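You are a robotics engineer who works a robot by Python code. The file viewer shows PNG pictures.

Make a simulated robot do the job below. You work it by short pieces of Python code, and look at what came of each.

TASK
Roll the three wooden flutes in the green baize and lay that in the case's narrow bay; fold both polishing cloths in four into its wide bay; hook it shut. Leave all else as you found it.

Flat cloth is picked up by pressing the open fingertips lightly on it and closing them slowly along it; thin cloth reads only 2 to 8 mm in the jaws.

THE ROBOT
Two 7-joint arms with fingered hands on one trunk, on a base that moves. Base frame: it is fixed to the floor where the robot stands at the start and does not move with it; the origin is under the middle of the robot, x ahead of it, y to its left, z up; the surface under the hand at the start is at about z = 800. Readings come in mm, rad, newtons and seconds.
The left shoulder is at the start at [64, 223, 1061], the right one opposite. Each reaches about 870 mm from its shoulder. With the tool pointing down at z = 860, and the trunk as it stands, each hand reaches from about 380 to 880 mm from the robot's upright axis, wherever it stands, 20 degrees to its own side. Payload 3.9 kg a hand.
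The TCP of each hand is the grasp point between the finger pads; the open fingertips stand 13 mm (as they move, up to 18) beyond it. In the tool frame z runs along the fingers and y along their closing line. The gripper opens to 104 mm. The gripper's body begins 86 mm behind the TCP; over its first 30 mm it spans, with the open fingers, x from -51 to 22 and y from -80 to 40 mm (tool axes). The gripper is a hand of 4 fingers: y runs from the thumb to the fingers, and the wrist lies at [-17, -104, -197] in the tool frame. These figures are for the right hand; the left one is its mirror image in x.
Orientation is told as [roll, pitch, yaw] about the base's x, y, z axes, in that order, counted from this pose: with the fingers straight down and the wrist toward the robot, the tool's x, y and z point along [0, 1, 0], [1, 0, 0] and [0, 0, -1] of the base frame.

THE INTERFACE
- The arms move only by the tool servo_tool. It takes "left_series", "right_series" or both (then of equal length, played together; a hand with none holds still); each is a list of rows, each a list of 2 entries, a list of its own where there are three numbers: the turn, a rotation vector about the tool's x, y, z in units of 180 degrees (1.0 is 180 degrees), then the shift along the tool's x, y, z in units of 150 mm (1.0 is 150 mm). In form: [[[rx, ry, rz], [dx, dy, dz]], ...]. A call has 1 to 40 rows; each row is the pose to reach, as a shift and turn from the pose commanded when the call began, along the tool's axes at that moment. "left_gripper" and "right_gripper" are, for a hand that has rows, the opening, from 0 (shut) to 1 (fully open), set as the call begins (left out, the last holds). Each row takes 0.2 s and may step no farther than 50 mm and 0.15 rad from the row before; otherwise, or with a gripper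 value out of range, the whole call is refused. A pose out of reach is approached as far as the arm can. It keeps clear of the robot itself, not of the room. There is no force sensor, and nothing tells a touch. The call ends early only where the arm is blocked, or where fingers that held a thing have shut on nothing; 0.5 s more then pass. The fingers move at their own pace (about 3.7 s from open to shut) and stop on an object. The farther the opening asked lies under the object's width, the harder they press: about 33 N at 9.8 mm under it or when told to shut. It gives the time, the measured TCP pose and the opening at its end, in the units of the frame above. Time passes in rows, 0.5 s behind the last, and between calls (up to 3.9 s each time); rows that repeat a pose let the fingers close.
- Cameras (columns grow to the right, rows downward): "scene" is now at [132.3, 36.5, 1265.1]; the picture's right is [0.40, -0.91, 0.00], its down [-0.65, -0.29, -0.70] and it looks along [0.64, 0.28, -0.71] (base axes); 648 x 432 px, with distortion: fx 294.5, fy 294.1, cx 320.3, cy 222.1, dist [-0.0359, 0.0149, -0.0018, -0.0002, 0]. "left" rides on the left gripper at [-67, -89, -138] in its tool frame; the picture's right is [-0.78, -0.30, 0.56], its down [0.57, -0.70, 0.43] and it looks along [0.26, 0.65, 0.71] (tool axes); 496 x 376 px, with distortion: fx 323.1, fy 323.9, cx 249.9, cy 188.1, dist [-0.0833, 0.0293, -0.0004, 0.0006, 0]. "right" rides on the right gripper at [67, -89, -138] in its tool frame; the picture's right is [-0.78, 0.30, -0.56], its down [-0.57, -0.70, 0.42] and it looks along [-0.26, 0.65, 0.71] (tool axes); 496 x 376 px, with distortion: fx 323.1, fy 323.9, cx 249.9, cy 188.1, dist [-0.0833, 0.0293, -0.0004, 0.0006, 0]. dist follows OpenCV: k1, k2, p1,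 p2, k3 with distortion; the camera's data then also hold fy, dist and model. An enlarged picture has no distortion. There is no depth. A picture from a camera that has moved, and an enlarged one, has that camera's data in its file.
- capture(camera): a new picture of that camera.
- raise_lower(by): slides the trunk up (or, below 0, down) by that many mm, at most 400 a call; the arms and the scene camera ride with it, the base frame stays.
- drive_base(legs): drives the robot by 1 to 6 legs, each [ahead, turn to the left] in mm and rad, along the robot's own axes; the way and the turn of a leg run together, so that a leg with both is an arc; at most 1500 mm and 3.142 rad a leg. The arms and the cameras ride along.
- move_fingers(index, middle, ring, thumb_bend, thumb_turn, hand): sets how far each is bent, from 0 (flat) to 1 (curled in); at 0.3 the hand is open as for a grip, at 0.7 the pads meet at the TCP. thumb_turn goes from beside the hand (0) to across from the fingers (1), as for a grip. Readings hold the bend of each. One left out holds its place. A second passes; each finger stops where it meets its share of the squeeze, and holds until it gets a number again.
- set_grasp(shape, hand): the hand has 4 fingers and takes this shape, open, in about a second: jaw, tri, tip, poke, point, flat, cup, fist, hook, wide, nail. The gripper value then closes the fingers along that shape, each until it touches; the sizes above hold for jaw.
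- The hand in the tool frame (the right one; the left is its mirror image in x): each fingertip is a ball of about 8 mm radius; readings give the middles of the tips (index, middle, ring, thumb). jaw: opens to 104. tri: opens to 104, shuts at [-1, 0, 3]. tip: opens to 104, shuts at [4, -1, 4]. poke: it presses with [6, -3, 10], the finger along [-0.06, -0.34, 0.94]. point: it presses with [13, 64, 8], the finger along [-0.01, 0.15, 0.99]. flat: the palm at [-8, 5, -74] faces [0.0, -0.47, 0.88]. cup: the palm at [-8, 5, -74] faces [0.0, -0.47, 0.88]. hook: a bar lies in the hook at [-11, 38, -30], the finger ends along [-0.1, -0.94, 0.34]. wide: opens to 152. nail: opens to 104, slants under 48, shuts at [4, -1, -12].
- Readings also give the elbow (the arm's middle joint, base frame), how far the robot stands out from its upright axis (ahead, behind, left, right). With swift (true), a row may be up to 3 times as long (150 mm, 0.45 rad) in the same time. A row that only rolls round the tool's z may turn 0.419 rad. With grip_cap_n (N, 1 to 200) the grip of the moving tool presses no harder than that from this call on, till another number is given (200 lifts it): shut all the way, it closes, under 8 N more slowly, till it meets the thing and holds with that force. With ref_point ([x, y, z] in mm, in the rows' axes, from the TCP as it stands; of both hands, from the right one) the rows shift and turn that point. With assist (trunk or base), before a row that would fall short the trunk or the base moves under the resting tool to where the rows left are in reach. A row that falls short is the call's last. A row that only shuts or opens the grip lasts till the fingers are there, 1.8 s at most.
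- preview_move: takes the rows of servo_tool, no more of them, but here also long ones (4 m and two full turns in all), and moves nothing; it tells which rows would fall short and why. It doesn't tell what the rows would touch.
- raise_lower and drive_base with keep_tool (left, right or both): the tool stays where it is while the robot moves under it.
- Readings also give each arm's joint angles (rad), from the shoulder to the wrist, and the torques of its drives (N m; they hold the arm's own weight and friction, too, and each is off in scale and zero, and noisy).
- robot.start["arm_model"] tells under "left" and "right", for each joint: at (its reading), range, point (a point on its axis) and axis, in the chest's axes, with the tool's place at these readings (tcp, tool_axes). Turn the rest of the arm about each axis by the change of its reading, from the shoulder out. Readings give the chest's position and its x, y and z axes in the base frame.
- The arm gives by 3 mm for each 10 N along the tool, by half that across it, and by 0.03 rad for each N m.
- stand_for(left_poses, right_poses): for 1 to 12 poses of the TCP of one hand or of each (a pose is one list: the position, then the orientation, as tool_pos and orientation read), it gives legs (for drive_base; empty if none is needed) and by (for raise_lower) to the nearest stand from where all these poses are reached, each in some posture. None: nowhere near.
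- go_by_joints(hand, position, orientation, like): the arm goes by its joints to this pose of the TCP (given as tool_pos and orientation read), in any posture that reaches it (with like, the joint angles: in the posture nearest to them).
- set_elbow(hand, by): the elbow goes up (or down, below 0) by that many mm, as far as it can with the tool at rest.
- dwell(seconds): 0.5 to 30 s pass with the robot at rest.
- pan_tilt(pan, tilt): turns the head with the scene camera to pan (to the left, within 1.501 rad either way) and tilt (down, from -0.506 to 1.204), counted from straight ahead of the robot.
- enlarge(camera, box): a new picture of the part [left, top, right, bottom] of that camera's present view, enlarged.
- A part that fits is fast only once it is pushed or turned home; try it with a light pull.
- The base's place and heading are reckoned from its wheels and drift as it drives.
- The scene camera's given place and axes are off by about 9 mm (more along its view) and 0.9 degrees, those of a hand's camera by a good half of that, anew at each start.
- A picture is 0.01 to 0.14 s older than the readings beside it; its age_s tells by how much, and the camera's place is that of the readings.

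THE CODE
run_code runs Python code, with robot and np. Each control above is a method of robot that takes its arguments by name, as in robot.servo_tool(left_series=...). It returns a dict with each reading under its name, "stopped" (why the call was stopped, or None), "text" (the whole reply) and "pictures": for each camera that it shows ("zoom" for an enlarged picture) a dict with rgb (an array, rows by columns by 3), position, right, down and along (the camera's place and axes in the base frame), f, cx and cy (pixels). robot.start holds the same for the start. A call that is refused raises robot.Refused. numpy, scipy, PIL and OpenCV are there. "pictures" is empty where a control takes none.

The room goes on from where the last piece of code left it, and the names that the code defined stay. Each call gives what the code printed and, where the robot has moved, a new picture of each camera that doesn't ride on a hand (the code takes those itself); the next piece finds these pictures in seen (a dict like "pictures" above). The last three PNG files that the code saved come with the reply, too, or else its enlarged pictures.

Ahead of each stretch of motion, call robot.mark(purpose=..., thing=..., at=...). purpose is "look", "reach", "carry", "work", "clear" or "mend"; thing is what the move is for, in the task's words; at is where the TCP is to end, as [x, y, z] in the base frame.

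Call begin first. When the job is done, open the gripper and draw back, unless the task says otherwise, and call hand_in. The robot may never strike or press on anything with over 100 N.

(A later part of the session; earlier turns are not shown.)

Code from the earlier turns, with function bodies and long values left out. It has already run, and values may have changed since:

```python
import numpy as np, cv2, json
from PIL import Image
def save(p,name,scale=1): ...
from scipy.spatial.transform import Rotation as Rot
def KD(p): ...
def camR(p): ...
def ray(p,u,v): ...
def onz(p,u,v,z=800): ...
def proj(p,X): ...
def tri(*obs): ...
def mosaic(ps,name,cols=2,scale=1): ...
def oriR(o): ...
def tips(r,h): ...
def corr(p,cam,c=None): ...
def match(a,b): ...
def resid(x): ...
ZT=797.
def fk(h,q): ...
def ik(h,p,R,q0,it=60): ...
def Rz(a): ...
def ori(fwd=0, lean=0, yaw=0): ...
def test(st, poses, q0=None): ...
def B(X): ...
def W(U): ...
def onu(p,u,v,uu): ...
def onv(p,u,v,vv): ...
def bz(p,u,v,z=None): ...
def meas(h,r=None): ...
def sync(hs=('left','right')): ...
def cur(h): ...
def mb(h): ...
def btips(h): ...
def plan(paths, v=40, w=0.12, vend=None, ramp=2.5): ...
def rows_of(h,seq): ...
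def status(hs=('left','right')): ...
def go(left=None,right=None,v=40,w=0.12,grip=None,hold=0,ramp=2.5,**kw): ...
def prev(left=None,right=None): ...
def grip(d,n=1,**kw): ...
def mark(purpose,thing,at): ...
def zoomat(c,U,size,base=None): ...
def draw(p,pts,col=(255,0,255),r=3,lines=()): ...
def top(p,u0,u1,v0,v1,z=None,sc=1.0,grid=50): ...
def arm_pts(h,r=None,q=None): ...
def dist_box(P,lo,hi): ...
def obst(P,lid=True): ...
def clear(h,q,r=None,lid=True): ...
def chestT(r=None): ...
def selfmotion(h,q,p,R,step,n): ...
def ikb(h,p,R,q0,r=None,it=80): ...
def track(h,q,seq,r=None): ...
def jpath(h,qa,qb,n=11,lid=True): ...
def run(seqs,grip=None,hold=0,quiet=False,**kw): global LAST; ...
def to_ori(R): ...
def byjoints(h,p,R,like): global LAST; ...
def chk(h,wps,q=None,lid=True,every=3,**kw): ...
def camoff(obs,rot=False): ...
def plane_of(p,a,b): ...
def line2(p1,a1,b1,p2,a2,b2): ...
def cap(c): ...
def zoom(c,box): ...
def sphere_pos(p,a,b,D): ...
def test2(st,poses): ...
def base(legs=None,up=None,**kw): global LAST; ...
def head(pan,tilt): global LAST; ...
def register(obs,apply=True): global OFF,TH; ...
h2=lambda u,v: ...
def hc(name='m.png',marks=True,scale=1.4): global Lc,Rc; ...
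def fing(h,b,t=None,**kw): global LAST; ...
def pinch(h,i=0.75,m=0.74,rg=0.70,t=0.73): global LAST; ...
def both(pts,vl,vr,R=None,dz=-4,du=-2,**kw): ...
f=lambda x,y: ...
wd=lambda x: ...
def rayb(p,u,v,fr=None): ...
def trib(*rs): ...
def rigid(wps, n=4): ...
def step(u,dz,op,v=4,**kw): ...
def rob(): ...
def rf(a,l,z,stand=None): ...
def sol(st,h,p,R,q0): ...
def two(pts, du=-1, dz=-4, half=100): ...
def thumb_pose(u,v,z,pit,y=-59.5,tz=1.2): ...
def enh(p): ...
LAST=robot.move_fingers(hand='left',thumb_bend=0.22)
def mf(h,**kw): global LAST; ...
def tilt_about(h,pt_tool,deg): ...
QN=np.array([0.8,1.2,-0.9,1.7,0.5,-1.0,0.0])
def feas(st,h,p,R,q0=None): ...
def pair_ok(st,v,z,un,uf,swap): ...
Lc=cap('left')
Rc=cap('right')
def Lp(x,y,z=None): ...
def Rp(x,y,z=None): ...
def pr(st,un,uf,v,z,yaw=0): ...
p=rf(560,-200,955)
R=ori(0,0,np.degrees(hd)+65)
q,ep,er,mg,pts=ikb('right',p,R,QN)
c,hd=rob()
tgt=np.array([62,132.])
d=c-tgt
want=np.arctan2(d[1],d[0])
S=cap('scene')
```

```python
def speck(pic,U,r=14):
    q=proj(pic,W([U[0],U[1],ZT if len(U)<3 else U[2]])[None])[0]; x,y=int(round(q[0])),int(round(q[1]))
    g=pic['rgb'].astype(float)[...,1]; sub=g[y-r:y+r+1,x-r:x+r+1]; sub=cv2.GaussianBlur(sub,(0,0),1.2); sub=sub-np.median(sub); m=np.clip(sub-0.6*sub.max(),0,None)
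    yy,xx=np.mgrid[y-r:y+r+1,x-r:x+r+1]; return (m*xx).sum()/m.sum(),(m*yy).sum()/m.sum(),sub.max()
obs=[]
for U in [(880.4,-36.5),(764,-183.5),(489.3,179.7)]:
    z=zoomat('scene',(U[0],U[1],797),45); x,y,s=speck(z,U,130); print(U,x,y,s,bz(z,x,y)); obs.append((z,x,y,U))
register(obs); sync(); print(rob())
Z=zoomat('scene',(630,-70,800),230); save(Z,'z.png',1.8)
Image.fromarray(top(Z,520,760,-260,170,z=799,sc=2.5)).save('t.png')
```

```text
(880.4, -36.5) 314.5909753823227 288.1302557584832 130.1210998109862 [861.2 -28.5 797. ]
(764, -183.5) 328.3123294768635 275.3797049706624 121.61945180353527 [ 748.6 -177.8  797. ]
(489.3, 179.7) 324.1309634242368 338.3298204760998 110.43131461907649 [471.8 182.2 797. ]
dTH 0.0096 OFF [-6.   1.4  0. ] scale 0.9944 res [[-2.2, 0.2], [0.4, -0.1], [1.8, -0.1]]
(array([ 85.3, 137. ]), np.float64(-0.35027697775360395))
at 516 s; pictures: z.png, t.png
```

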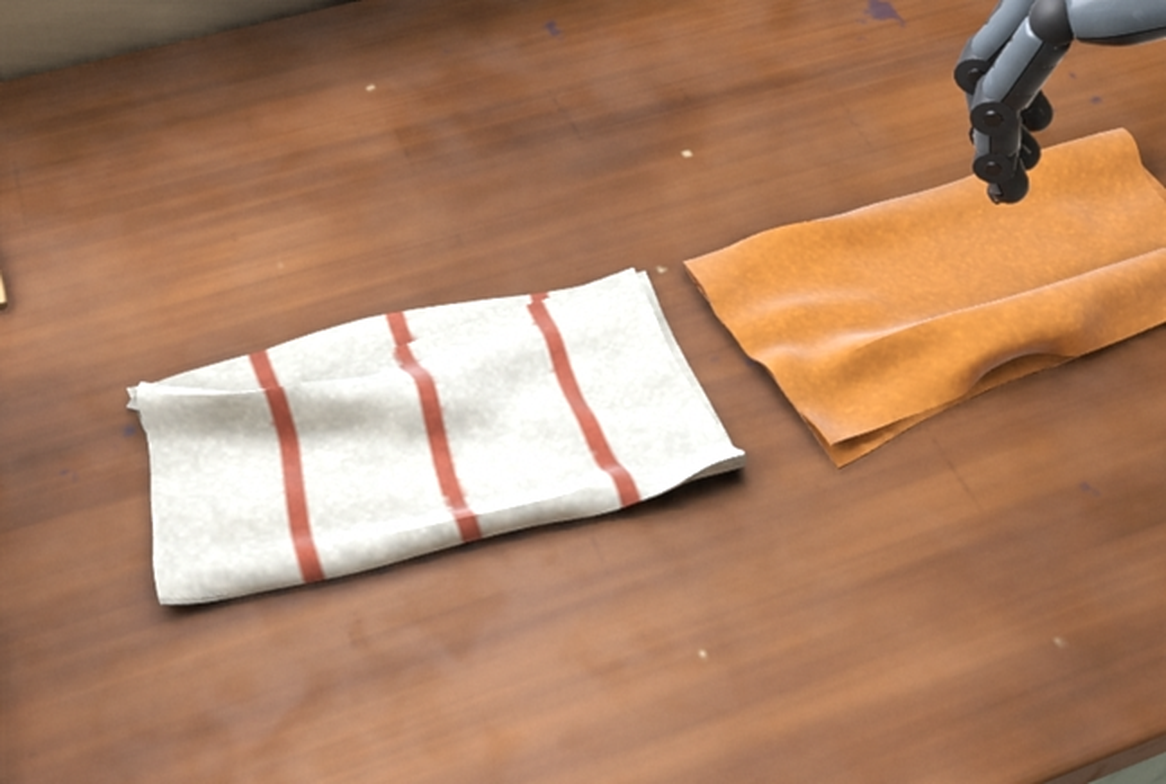

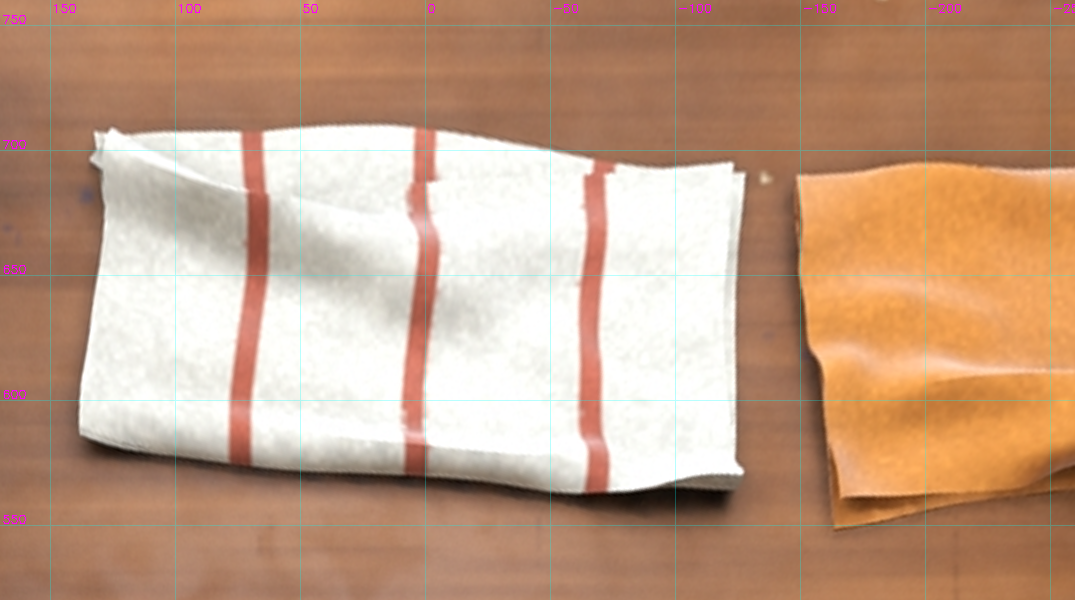

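```python
print(cur('left')[0],cur('right')[0])
Lw=[((675,40,925),ori(0,0,-80)),((675,-75,880),ori(0,0,-90)),((675,-88,850),ori(0.5,0,-90))]
Rw=[((575,-170,925),ori(0,0,75)),((585,-100,876),ori(0,0,90)),((585,-88,846),ori(0.5,0,90))]
chk('left',Lw); chk('right',Rw)
prev(left=Lw+[((675,-88,816),ori(0.5,0,-90))],right=Rw+[((585,-88,812),ori(0.5,0,90))])
```

```text
[669.3 220.5 949.7] [ 540.9 -243.1  954.3]
0 [669.8 211.4 949.6] [0.57, 1.7, -0.69, 2.26, 1.33, -0.76, 0.44] mg 0.25 el [ 382.2  562.3 1200.5] {'case': 203, 'bench': 260, 'wall': 282, 'lid': 96}
3 [673.1 137.9 943.1] [0.73, 1.4, -0.75, 2.12, 1.43, -0.91, 0.11] mg 0.40 el [ 435.4  524.7 1143.2] {'case': 199, 'bench': 254, 'wall': 258, 'lid': 77}
6 [675.   34.3 923.8] [0.92, 1.04, -0.87, 1.87, 1.45, -1.02, -0.15] mg 0.64 el [ 491.   440.6 1100.6] {'case': 202, 'bench': 234, 'wall': 235, 'lid': 97}
9 [675.  -67.2 887.1] [1.06, 0.71, -0.98, 1.55, 1.44, -1.02, -0.31] mg 0.97 el [ 514.7  342.6 1079.4] {'case': 180, 'bench': 198, 'wall': 219, 'lid': 165}
11 [675. -88. 850.] [1.05, 0.62, -1.02, 1.44, 1.41, -0.96, -0.35] mg 1.02 el [ 511.   320.5 1064.3] {'case': 164, 'bench': 160, 'wall': 218, 'lid': 170}
0 [ 544.5 -240.3  954. ] [0.73, 1.21, -0.58, 1.92, 1.69, -1.17, -0.45] mg 0.59 el [ 139.9 -382.5 1106.5] {'case': 558, 'bench': 265, 'wall': 407, 'lid': 564}
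3 [ 565.9 -201.2  939.5] [0.85, 1.02, -0.66, 1.76, 1.75, -1.31, -0.73] mg 0.70 el [ 192.5 -363.1 1089.7] {'case': 525, 'bench': 250, 'wall': 364, 'lid': 517}
6 [ 581.3 -135.6  906.4] [0.95, 0.81, -0.76, 1.62, 1.76, -1.41, -0.97] mg 0.60 el [ 246.5 -328.  1072.3] {'case': 452, 'bench': 217, 'wall': 324, 'lid': 440}
9 [585. -88. 846.] [0.93, 0.68, -0.86, 1.54, 1.69, -1.36, -1.07] mg 0.65 el [ 265.3 -300.2 1046.4] {'case': 385, 'bench': 156, 'wall': 311, 'lid': 388}
every row is in reach
left fingertips at the last pose, as now bent (base frame): [[657.0, 134.0, 812.0], [675.0, 141.0, 812.0], [695.0, 148.0, 816.0], [642.0, 206.0, 813.0]]
right fingertips at the last pose, as now bent (base frame): [[554.0, 150.0, 808.0], [572.0, 157.0, 808.0], [592.0, 164.0, 812.0], [592.0, 84.0, 809.0]]
at 516 s; pictures: scene
```

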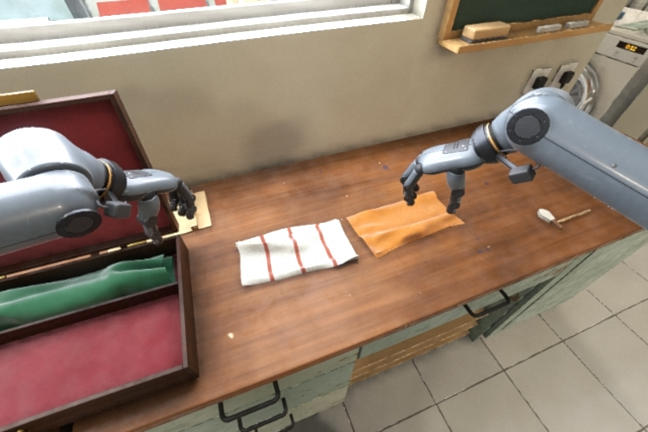

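```python
mark('reach','white polishing cloth',(630,-88,818))
Lw[-1]=((675,-88,840),ori(0.5,0,-90)); Rw[-1]=((585,-88,838),ori(0.5,0,90))
go(left=Lw,right=Rw,v=32,w=0.1,grip={'left':42,'right':42})
print(btips('left'));print(btips('right'))
hc(); Z=zoomat('scene',(630,-88,830),130); save(Z,'z.png',1.6)
```

```text
stopped: None {} t 519.4 chest 1157.6
l tcp [674.9 -87.6 840. ] dev [-0.1  0.4  0. ] rot dev 0.005 w 42.7 elbow [ 509.5  320.4 1059. ] q [1.03, 0.61, -1.03, 1.43, 1.39, -0.95, -0.36]
r tcp [584.7 -87.4 837.5] dev [-0.3  0.6 -0.5] rot dev 0.002 w 41.4 elbow [ 264.7 -298.2 1043. ] q [0.92, 0.67, -0.87, 1.53, 1.68, -1.35, -1.08]
[[ 666.2 -115.3  836.6]
 [ 686.2 -116.9  836.6]
 [ 706.2 -116.6  839.7]
 [ 674.2  -57.6  836.8]]
[[ 575.9  -57.8  834.2]
 [ 595.9  -57.9  834.2]
 [ 616.5  -57.9  838.5]
 [ 584.3 -118.2  834.1]]
at 519 s; pictures: scene, m.png, z.png
```

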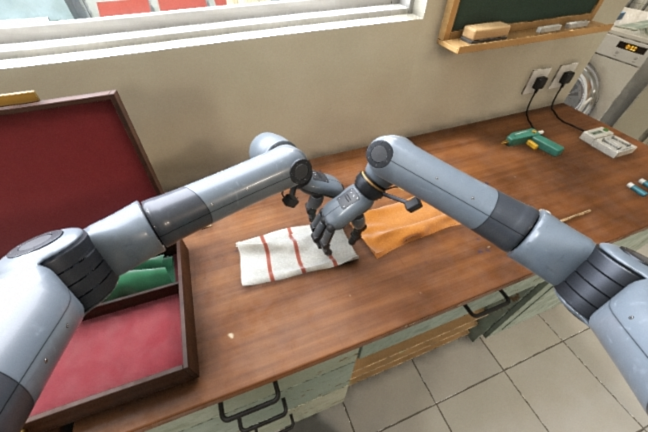

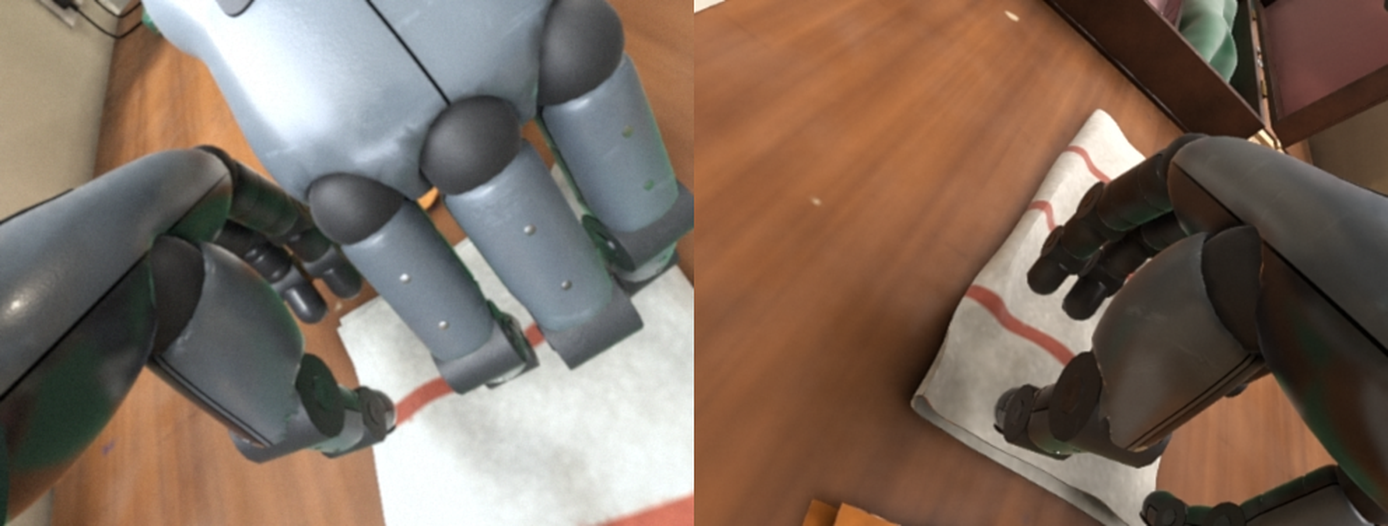

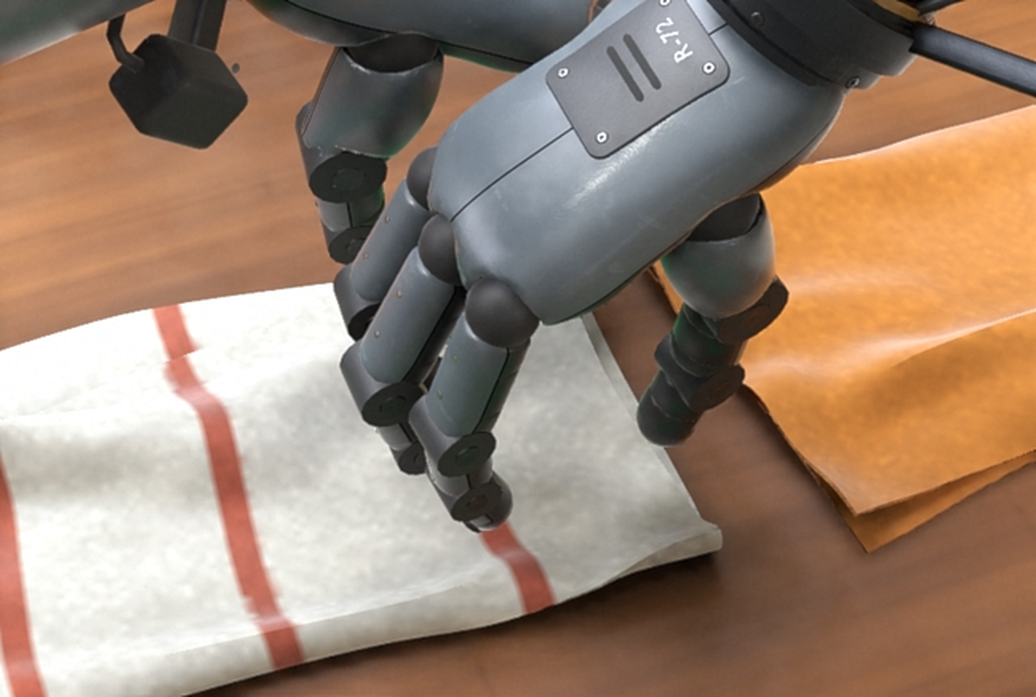

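```python
for z in (802,806):
    print(z,'L top corner',Lp(337,329,z+1),'bottom corner',Lp(339,319,z),'far hem',Lp(385,500,z+1),'edge',Lp(380,297,z),Lp(466,240,z))
for z in (798,802):
    print(z,'R fold corner',Rp(913,405,z+5),'bottom edge',Rp(990,452,z),Rp(1100,518,z),'top edge',Rp(1000,447,z+3),Rp(1080,490,z+4),'blob',Rp(1012,16,z-1))
a=zoom('left',[200,170,350,290]); b=zoom('right',[130,230,330,376]); mosaic([a,b],'a.png') if 'mosaic' in globals() else None
```

```text
802 L top corner [ 690.8 -122.3  803. ] bottom corner [ 688.4 -127.5  802. ] far hem [695.7 -40.6 803. ] edge [ 663.7 -124.   802. ] [ 614.6 -122.4  802. ]
806 L top corner [ 688.8 -119.3  807. ] bottom corner [ 686.5 -124.4  806. ] far hem [693.6 -39.6 807. ] edge [ 662.3 -121.   806. ] [ 614.5 -119.4  806. ]
798 R fold corner [ 556.5 -121.1  803. ] bottom edge [ 595.1 -120.2  798. ] [ 656.9 -121.9  798. ] top edge [ 597.2 -117.4  801. ] [ 639.9 -116.7  802. ] blob [479.9 173.3 797. ]
802 R fold corner [ 555.6 -122.5  807. ] bottom edge [ 593.4 -121.5  802. ] [ 653.7 -123.2  802. ] top edge [ 595.4 -118.8  805. ] [ 637.1 -118.2  806. ] blob [480.8 165.3 801. ]
at 519 s; pictures: a.png
```

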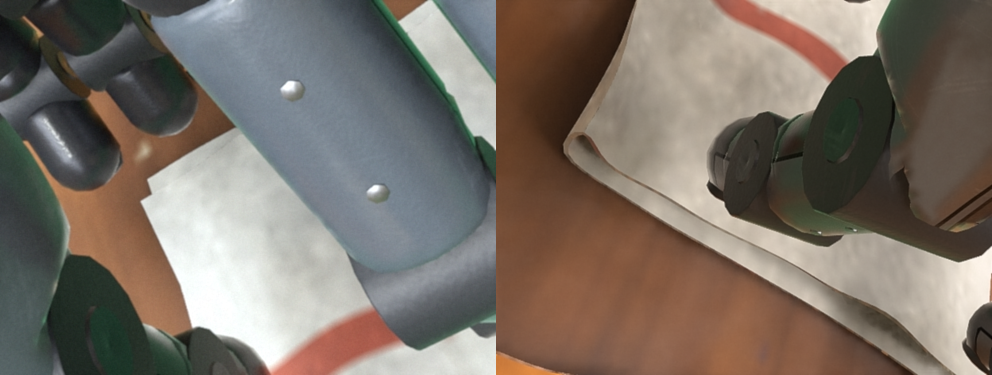

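```python
go(left=[((670,-85,828),ori(0.5,0,-90)),((670,-85,815.5),ori(0.5,0,-90))],right=[((580,-82.5,825),ori(0.5,0,90)),((580,-82.5,812),ori(0.5,0,90))],v=10,w=0.1)
print(btips('left'));print(btips('right'))
hc(); Z=zoomat('scene',(630,-88,815),110); save(Z,'z.png',1.6)
```

```text
stopped: None {} t 520.8 chest 1157.8
l tcp [669.8 -85.4 818.6] dev [-0.2 -0.4  3.1] rot dev 0.008 w 42.8 elbow [ 504.5  321.3 1049. ] q [1.0, 0.6, -1.04, 1.43, 1.36, -0.91, -0.37]
r tcp [580.  -82.1 813.9] dev [0.  0.4 1.9] rot dev 0.003 w 41.6 elbow [ 261.6 -294.9 1033. ] q [0.89, 0.65, -0.89, 1.52, 1.65, -1.32, -1.1]
[[ 661.1 -113.   815.2]
 [ 680.6 -113.   815.4]
 [ 701.1 -114.4  818.5]
 [ 669.2  -55.4  815.3]]
[[ 571.2  -52.5  810.5]
 [ 591.2  -52.5  810.6]
 [ 611.8  -52.5  814.9]
 [ 579.6 -112.9  810.5]]
at 521 s; pictures: scene, m.png, z.png
```

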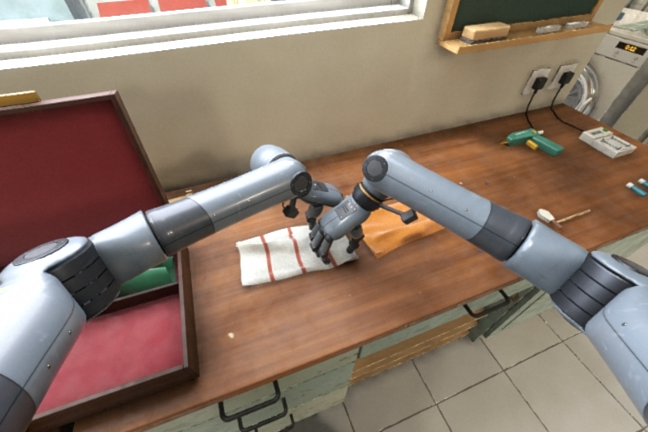

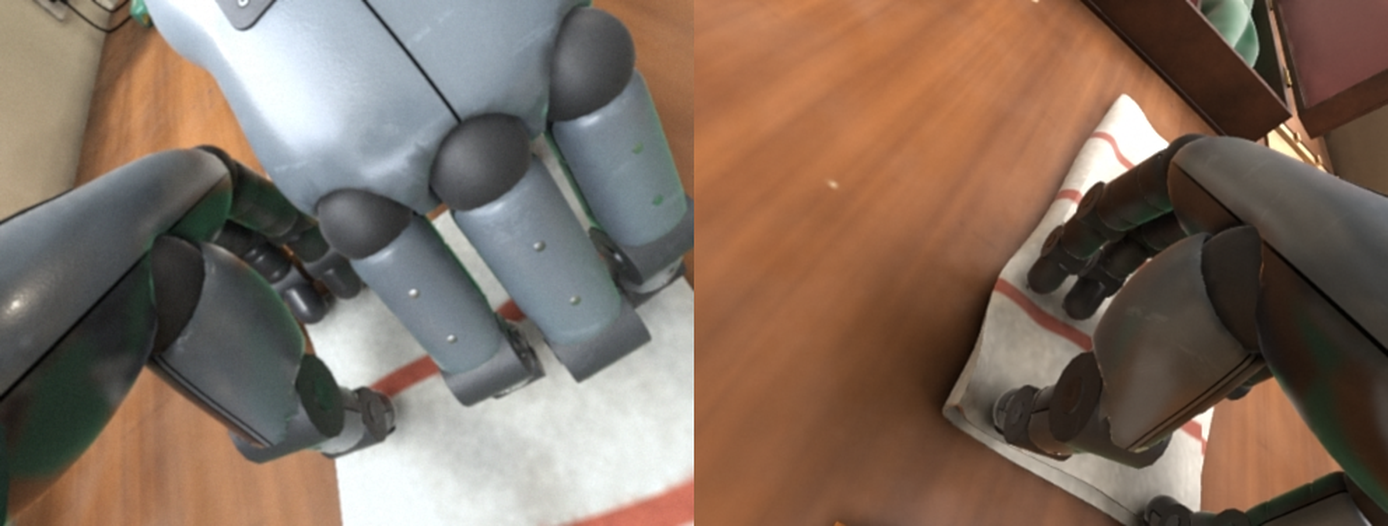

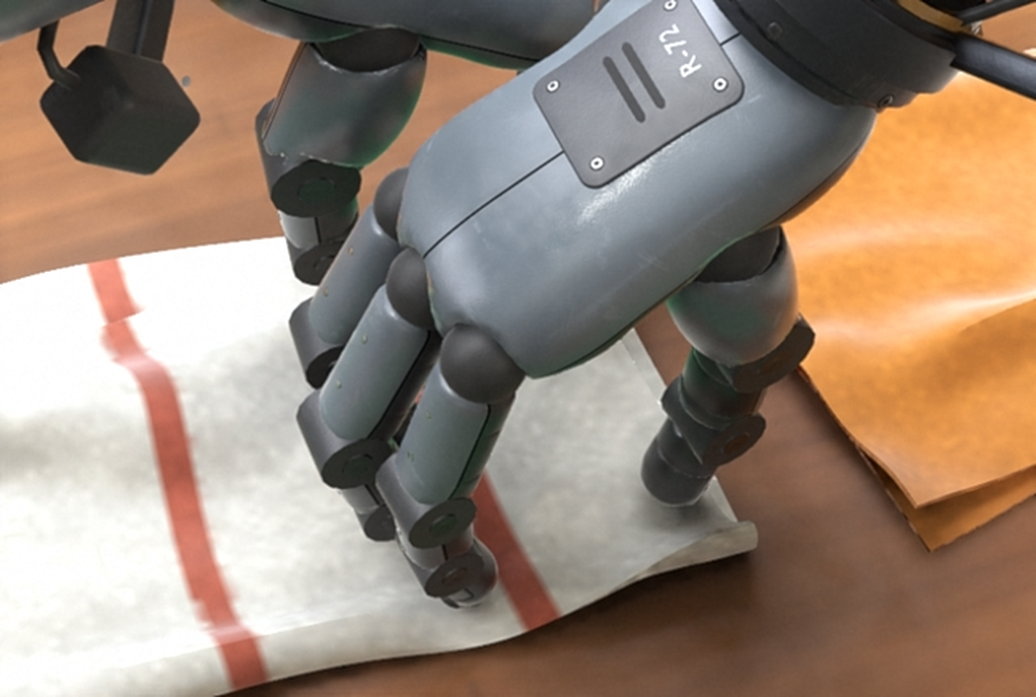

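```python
mark('work','white polishing cloth',(625,-84,816))
go(right=[((580,-82.5,810.8),ori(0.5,0,90))],v=5)
grip({'left':13,'right':13},n=6)
print(LAST['left_fingertips'],LAST['right_fingertips'])
hc(); Z=zoomat('scene',(630,-88,815),110); save(Z,'z.png',1.6)
```

```text
stopped: None {} t 521.5 chest 1157.7
r tcp [579.9 -81.9 814.1] dev [-0.1  0.6  3.3] rot dev 0.007 w 41.2 elbow [ 260.9 -294.5 1032.9] q [0.88, 0.65, -0.89, 1.52, 1.65, -1.32, -1.1]
stopped: None {} t 523.8 chest 1157.7
l tcp [669.4 -85.4 818.4] dev [-0.6 -0.4  2.9] rot dev 0.008 w 6.9 elbow [ 504.9  321.9 1048.9] q [1.0, 0.6, -1.04, 1.43, 1.36, -0.91, -0.37]
r tcp [579.5 -81.2 813.2] dev [-0.5  1.3  2.4] rot dev 0.004 w 5.7 elbow [ 260.8 -294.2 1031.8] q [0.88, 0.65, -0.89, 1.52, 1.65, -1.32, -1.1]
[[-7.2, 8.0, 2.8], [11.0, 10.4, 2.9], [29.3, 5.6, -0.1], [0.1, -11.9, 2.6]] [[7.2, 7.7, 4.1], [-11.0, 10.8, 3.6], [-29.2, 5.0, 0.6], [-0.6, -10.1, 1.5]]
at 524 s; pictures: scene, m.png, z.png
```

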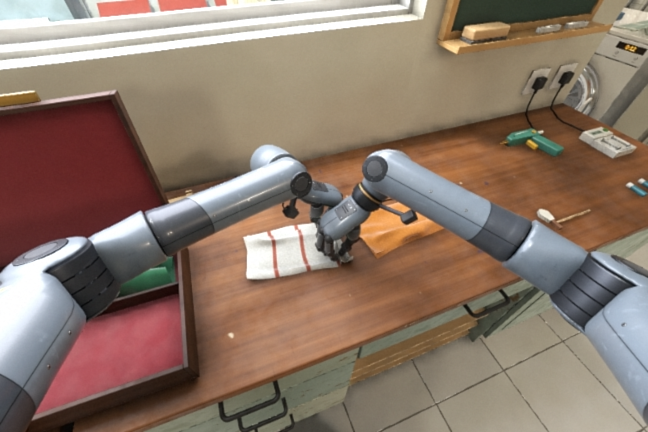

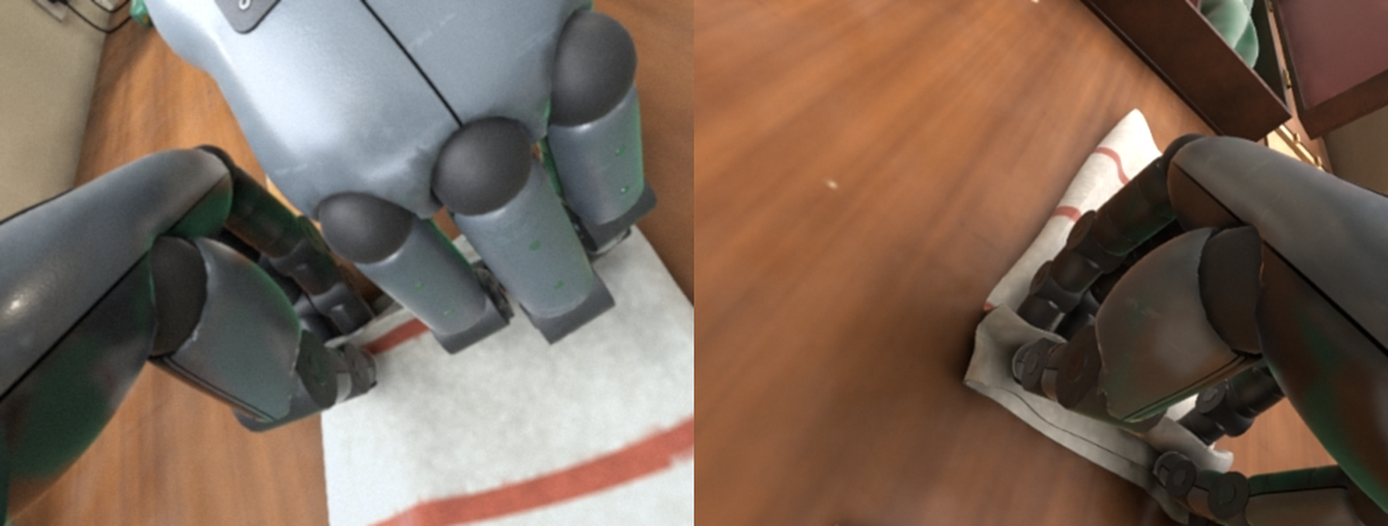

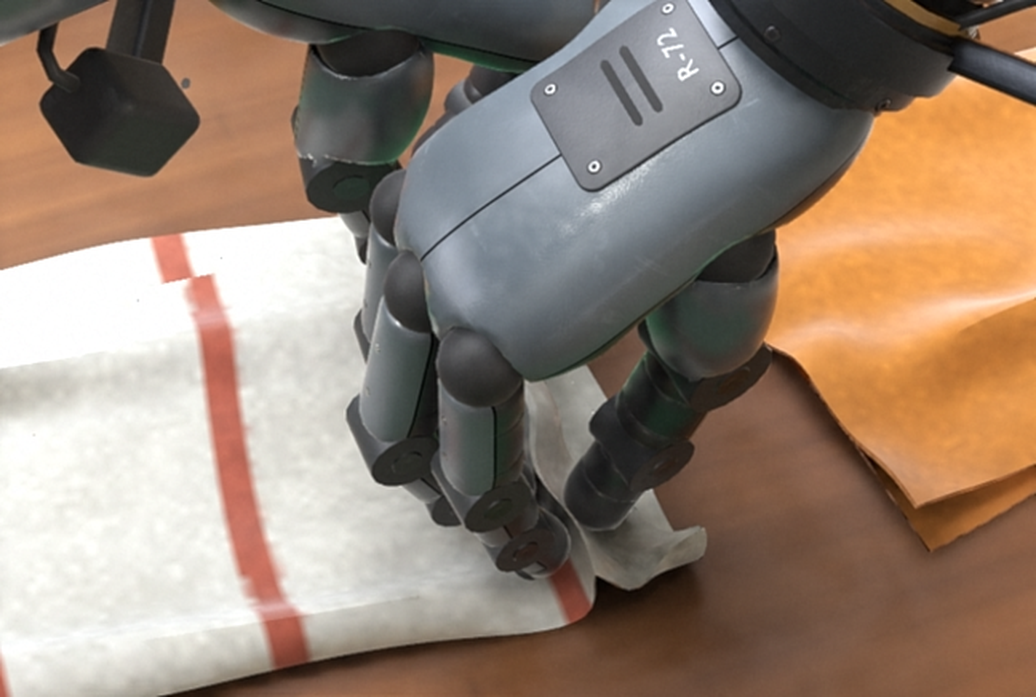

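```python
pinch('left'); pinch('right')
mark('carry','white polishing cloth',(625,-70,860))
go(left=[((670,-74,862),ori(0.5,0,-90))],right=[((580,-72,858),ori(0.5,0,90))],v=12)
hc(); Z=zoomat('scene',(630,-60,830),130); save(Z,'z.png',1.6)
```

```text
None 2.1 [[-6.4, 4.6, -0.4], [11.3, 3.9, -0.4], [29.5, 7.1, -0.5], [-1.5, -11.0, 3.1]] [0.72, 0.72, 0.7, 0.69, 1.0] [-0.3 -0.1  3.2]
None 1.7 [[7.0, 5.3, 0.8], [-11.5, 4.9, -1.3], [-29.9, 7.7, -0.2], [0.1, -9.7, 3.0]] [0.72, 0.72, 0.7, 0.69, 1.0] [-0.4  1.1  2.9]
stopped: None {} t 527.2 chest 1156.7
l tcp [669.4 -73.9 862. ] dev [-0.6  0.1  0. ] rot dev 0.004 w 2.0 elbow [ 511.8  340.  1069.1] q [1.04, 0.68, -1.02, 1.53, 1.41, -0.97, -0.32]
r tcp [579.1 -72.  858.2] dev [-0.9  0.   0.2] rot dev 0.002 w 1.3 elbow [ 265.  -300.3 1044.9] q [0.92, 0.68, -0.85, 1.6, 1.68, -1.36, -1.01]
at 527 s; pictures: scene, m.png, z.png
```

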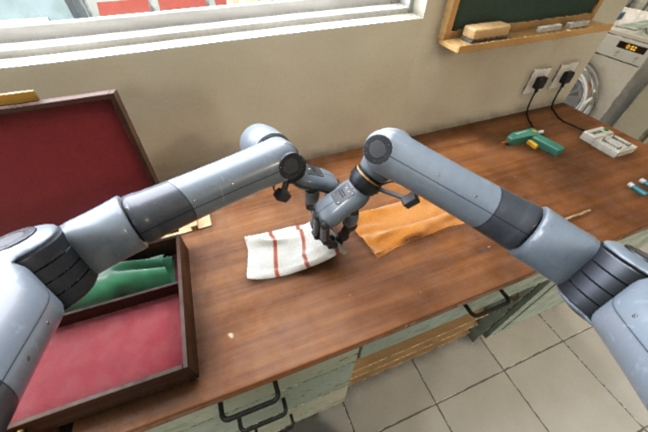

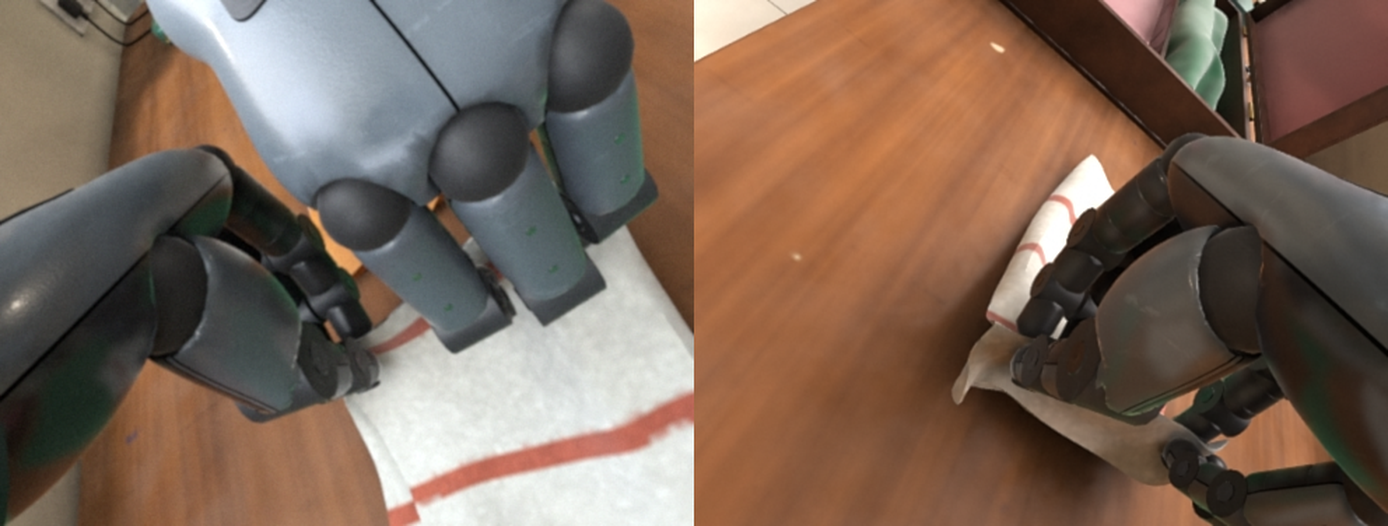

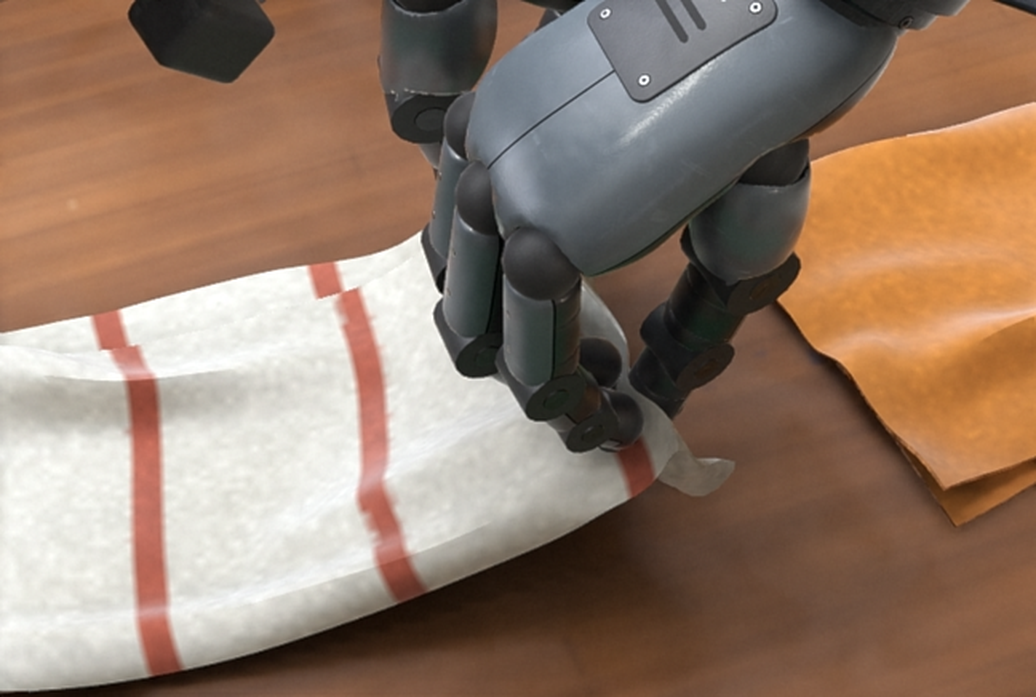

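```python
def PP(u,v,z,yaw=0,tilt=0,half=45,dz=-4,dv=2):
    # tilt>0: fingertips point toward +v
    Q=Rz(np.radians(yaw)); T=Rot.from_euler('x',np.radians(tilt)).as_matrix()
    c=np.array([u,v,z],float)
    return (c+Q@[half,0,0],Q@T@ori(0,0,-90)),(c+Q@[-half,dv,dz],Q@T@ori(0,0,90))
def PW(pts,**kw):
    x=[PP(*p,**kw) for p in pts]; return [a for a,b in x],[b for a,b in x]
print(np.round(PP(0,0,0,0,20)[0][1][:,2],2))
c,hd=rob(); HB=0.30
tg=np.array([525,425.]); rel=Rz(-HB)[:2,:2]@(tg-c); now=c+Rz(hd)[:2,:2]@rel; yw=np.degrees(hd-HB); print(rel,now,yw)
Lw,Rw=PW([(625,-20,935,0),(620,50,1010,-8),(now[0],now[1],1105,yw)])
chk('left',Lw);chk('right',Rw); prev(left=Lw,right=Rw)
for hb in (0.2,0.3,0.4):
    st=(c[0],c[1],hb,1157); print(hb,[pr(st,480,570,v,z) for v,z in ((425,1105),(440,1040),(580,930),(470,825),(290,930),(400,825))])
```

```text
[ 0.   0.3 -0.9]
[505.2 145.2] [609.6 100. ] -37.25812633980403
0 [670.  -65.2 874.6] [1.04, 0.72, -1.0, 1.57, 1.43, -0.99, -0.31] mg 0.95 el [ 512.8  347.4 1074.6] {'case': 176, 'bench': 185, 'wall': 223, 'lid': 165}
3 [669.3   1.3 958.8] [1.05, 0.95, -0.86, 1.76, 1.59, -1.13, -0.32] mg 0.75 el [ 508.7  406.1 1111.9] {'case': 213, 'bench': 269, 'wall': 222, 'lid': 120}
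6 [ 659.2   59.6 1048.6] [1.11, 1.07, -0.69, 1.74, 1.91, -1.4, -0.62] mg 0.61 el [ 504.6  429.3 1149.1] {'case': 250, 'bench': 307, 'wall': 206, 'lid': 104}
9 [ 647.1   72.6 1099.9] [1.23, 1.01, -0.64, 1.6, 2.07, -1.66, -0.87] mg 0.34 el [ 515.2  405.  1168.1] {'case': 269, 'bench': 326, 'wall': 190, 'lid': 135}
10 [ 645.4   72.8 1105. ] [1.24, 0.99, -0.64, 1.58, 2.08, -1.7, -0.9] mg 0.31 el [ 516.9  400.1 1170.3] {'case': 271, 'bench': 328, 'wall': 189, 'lid': 140}
0 [580.  -63.3 871.3] [0.94, 0.67, -0.84, 1.62, 1.68, -1.37, -0.97] mg 0.64 el [ 269.2 -299.  1049.4] {'case': 372, 'bench': 181, 'wall': 315, 'lid': 369}
3 [579.    7.1 956.7] [1.09, 0.6, -0.82, 1.72, 1.68, -1.4, -0.71] mg 0.61 el [ 301.6 -281.3 1078.5] {'case': 356, 'bench': 247, 'wall': 318, 'lid': 313}
6 [ 575.3   87.9 1041.4] [1.26, 0.53, -0.83, 1.81, 1.56, -1.34, -0.21] mg 0.67 el [ 333.1 -255.1 1116.5] {'case': 366, 'bench': 278, 'wall': 342, 'lid': 270}
9 [ 575.   125.9 1095.3] [1.39, 0.49, -0.86, 1.87, 1.39, -1.34, 0.28] mg 0.65 el [ 348.5 -238.2 1151.9] {'case': 391, 'bench': 311, 'wall': 367, 'lid': 271}
10 [ 575.   128.9 1101. ] [1.41, 0.49, -0.87, 1.87, 1.37, -1.35, 0.34] mg 0.64 el [ 349.9 -236.1 1156.4] {'case': 395, 'bench': 316, 'wall': 370, 'lid': 273}
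every row is in reach
left fingertips at the last pose, as now bent (base frame): [[562.0, 299.0, 1106.0], [580.0, 295.0, 1106.0], [597.0, 285.0, 1105.0], [572.0, 312.0, 1102.0]]
right fingertips at the last pose, as now bent (base frame): [[478.0, 332.0, 1101.0], [495.0, 326.0, 1103.0], [515.0, 327.0, 1101.0], [481.0, 317.0, 1098.0]]
0.2 ['1.68,m0.40/1.80,m0.71', '1.72,m0.46/1.80,m0.72', '1.38,m0.41/1.06,m0.29', '1.59,m0.67/1.53,m0.57', '1.91,m0.61/2.25,m0.27', '1.72,m0.75/1.79,m0.72']
0.3 ['1.59,m0.39/1.90,m0.61', '1.63,m0.45/1.90,m0.62', '1.27,m0.39/1.22,m0.44', '1.49,m0.64/1.63,m0.69', '1.80,m0.71/2.33,m0.18', '1.62,m0.72/1.88,m0.63']
0.4 ['1.47,m0.37/2.00,m0.52', '1.52,m0.44/1.99,m0.52', '1.13,m0.37/1.36,m0.57', '1.37,m0.61/1.73,m0.78', '1.69,m0.70/2.41,m0.10', '1.50,m0.69/1.97,m0.54']
at 527 s; pictures: scene
```

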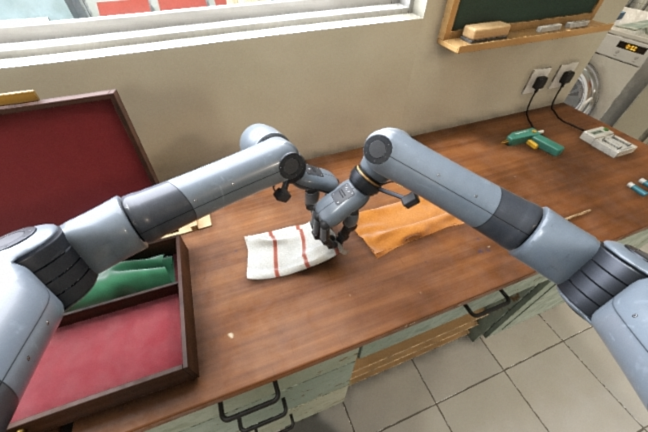

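```python
mark('carry','white polishing cloth',(610,100,1105))
go(left=Lw,right=Rw,v=22,w=0.08)
head(0.35,0.80)
S=cap('scene'); Z=zoomat('scene',(610,100,980),200); save(Z,'z.png',1.6); hc()
```

```text
stopped: None {} t 531.3 chest 1158.1
l tcp [ 644.6   73.7 1105.9] dev [-0.8  0.9  0.9] rot dev 0.005 w 1.7 elbow [ 516.4  400.2 1169.1] q [1.23, 0.99, -0.62, 1.58, 2.08, -1.71, -0.89]
r tcp [ 574.9  128.6 1100.7] dev [-0.1 -0.2 -0.3] rot dev 0.003 w 1.3 elbow [ 349.6 -236.2 1158. ] q [1.41, 0.49, -0.87, 1.88, 1.37, -1.35, 0.34]
at 533 s; pictures: scene, z.png, m.png
```

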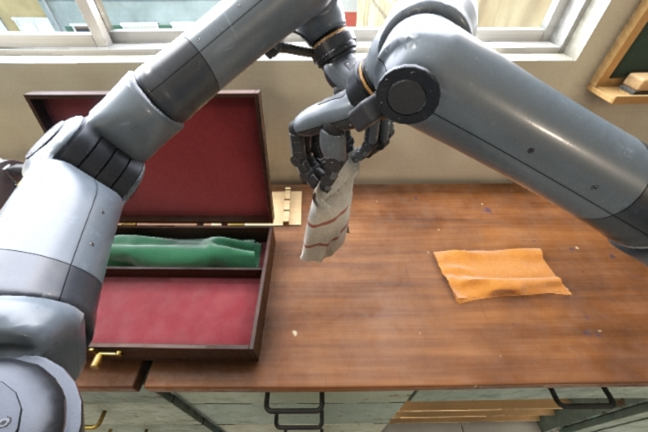

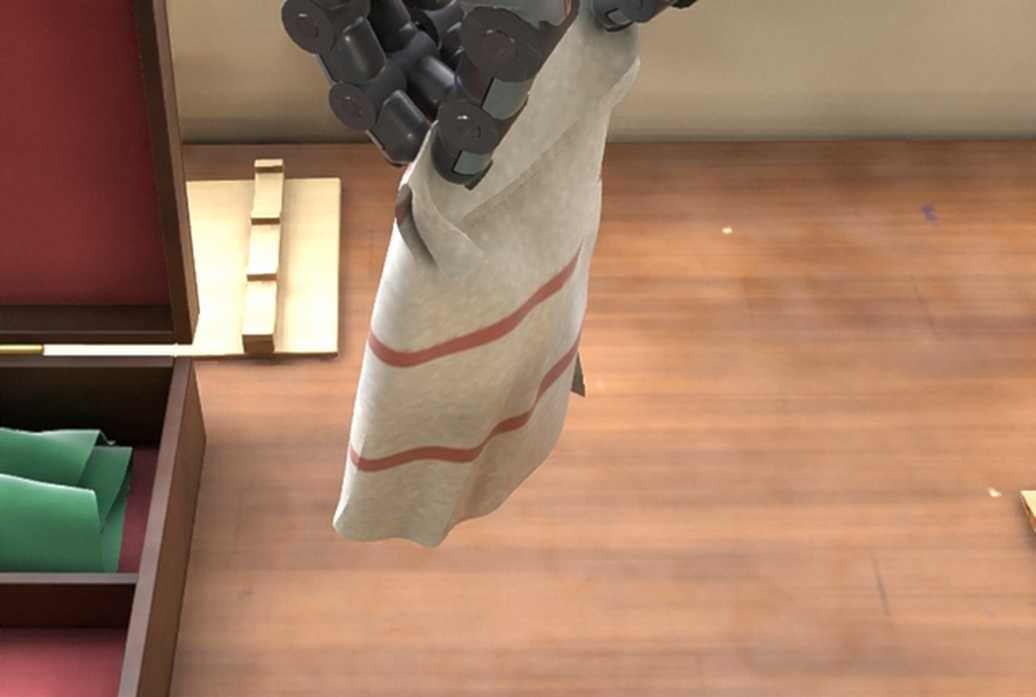

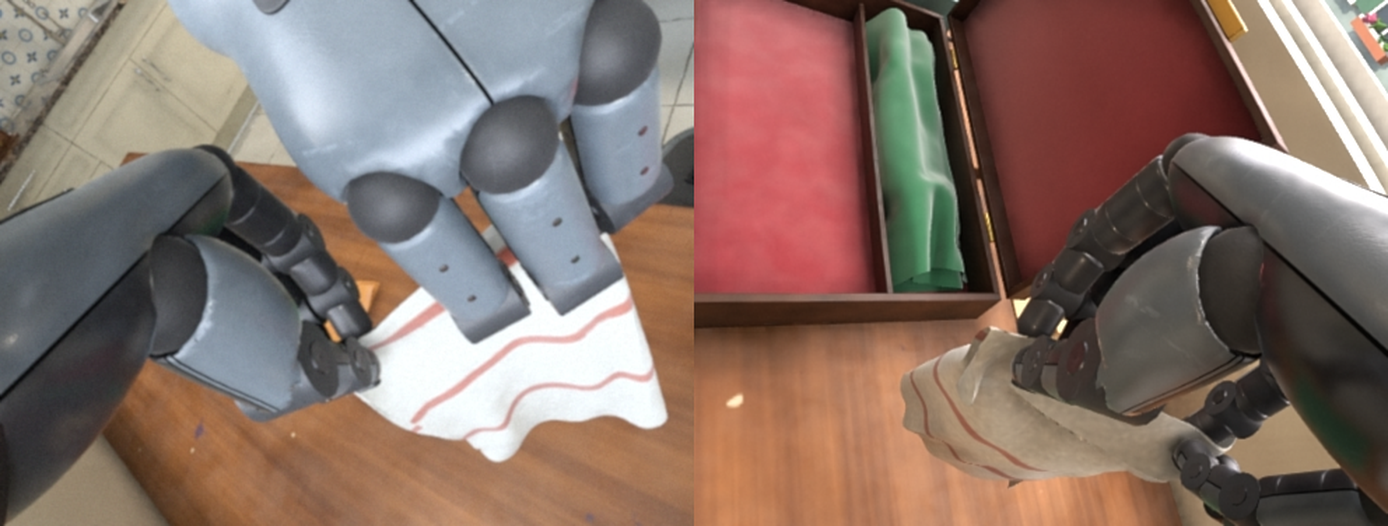

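```python
print('near',trib(rayb(Z,336/1.6,528/1.6),rayb(Lc,665/1.4,422/1.4)))
print('far',trib(rayb(Z,584/1.6,394/1.6),rayb(Rc,(1010-694)/1.4,486/1.4)))
print('far2',trib(rayb(Z,584/1.6,394/1.6),rayb(Lc,500/1.4,462/1.4)))
print('mid',trib(rayb(Z,432/1.6,546/1.6),rayb(Rc,(905-694)/1.4,425/1.4)))
print('flap corner',trib(rayb(Z,478/1.6,265/1.6),rayb(Rc,(968-694)/1.4,402/1.4)))
a=zoom('left',[230,200,496,376]); b=zoom('right',[110,210,400,376]); mosaic([a,b],'a.png')
```

```text
near (array([597. , 165.5, 893.6]), [1.3, 1.3])
far (array([661.9,  67.1, 898.6]), [0.2, 0.2])
far2 (array([667.1,  71.7, 889.7]), [6.1, 6.1])
mid (array([587.4, 128.9, 894.1]), [0.9, 0.9])
flap corner (array([ 549.6,  115.9, 1075.4]), [0.0, 0.0])
at 533 s; pictures: a.png
```

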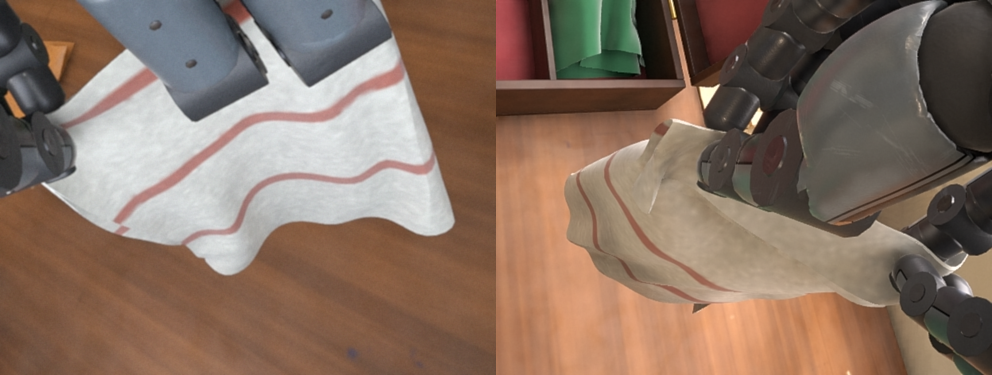

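```python
mark('carry','white polishing cloth',(525,420,1105))
base(legs=[[0,0.66]])
S=cap('scene'); save(S,'s.png',2); hc()
```

```text
None
robot [ 83.  132.4] heading 0.292 chest 1157.9 [650.0, 240.0, 480.0, 320.0]
at 536 s; pictures: scene, s.png, m.png
```

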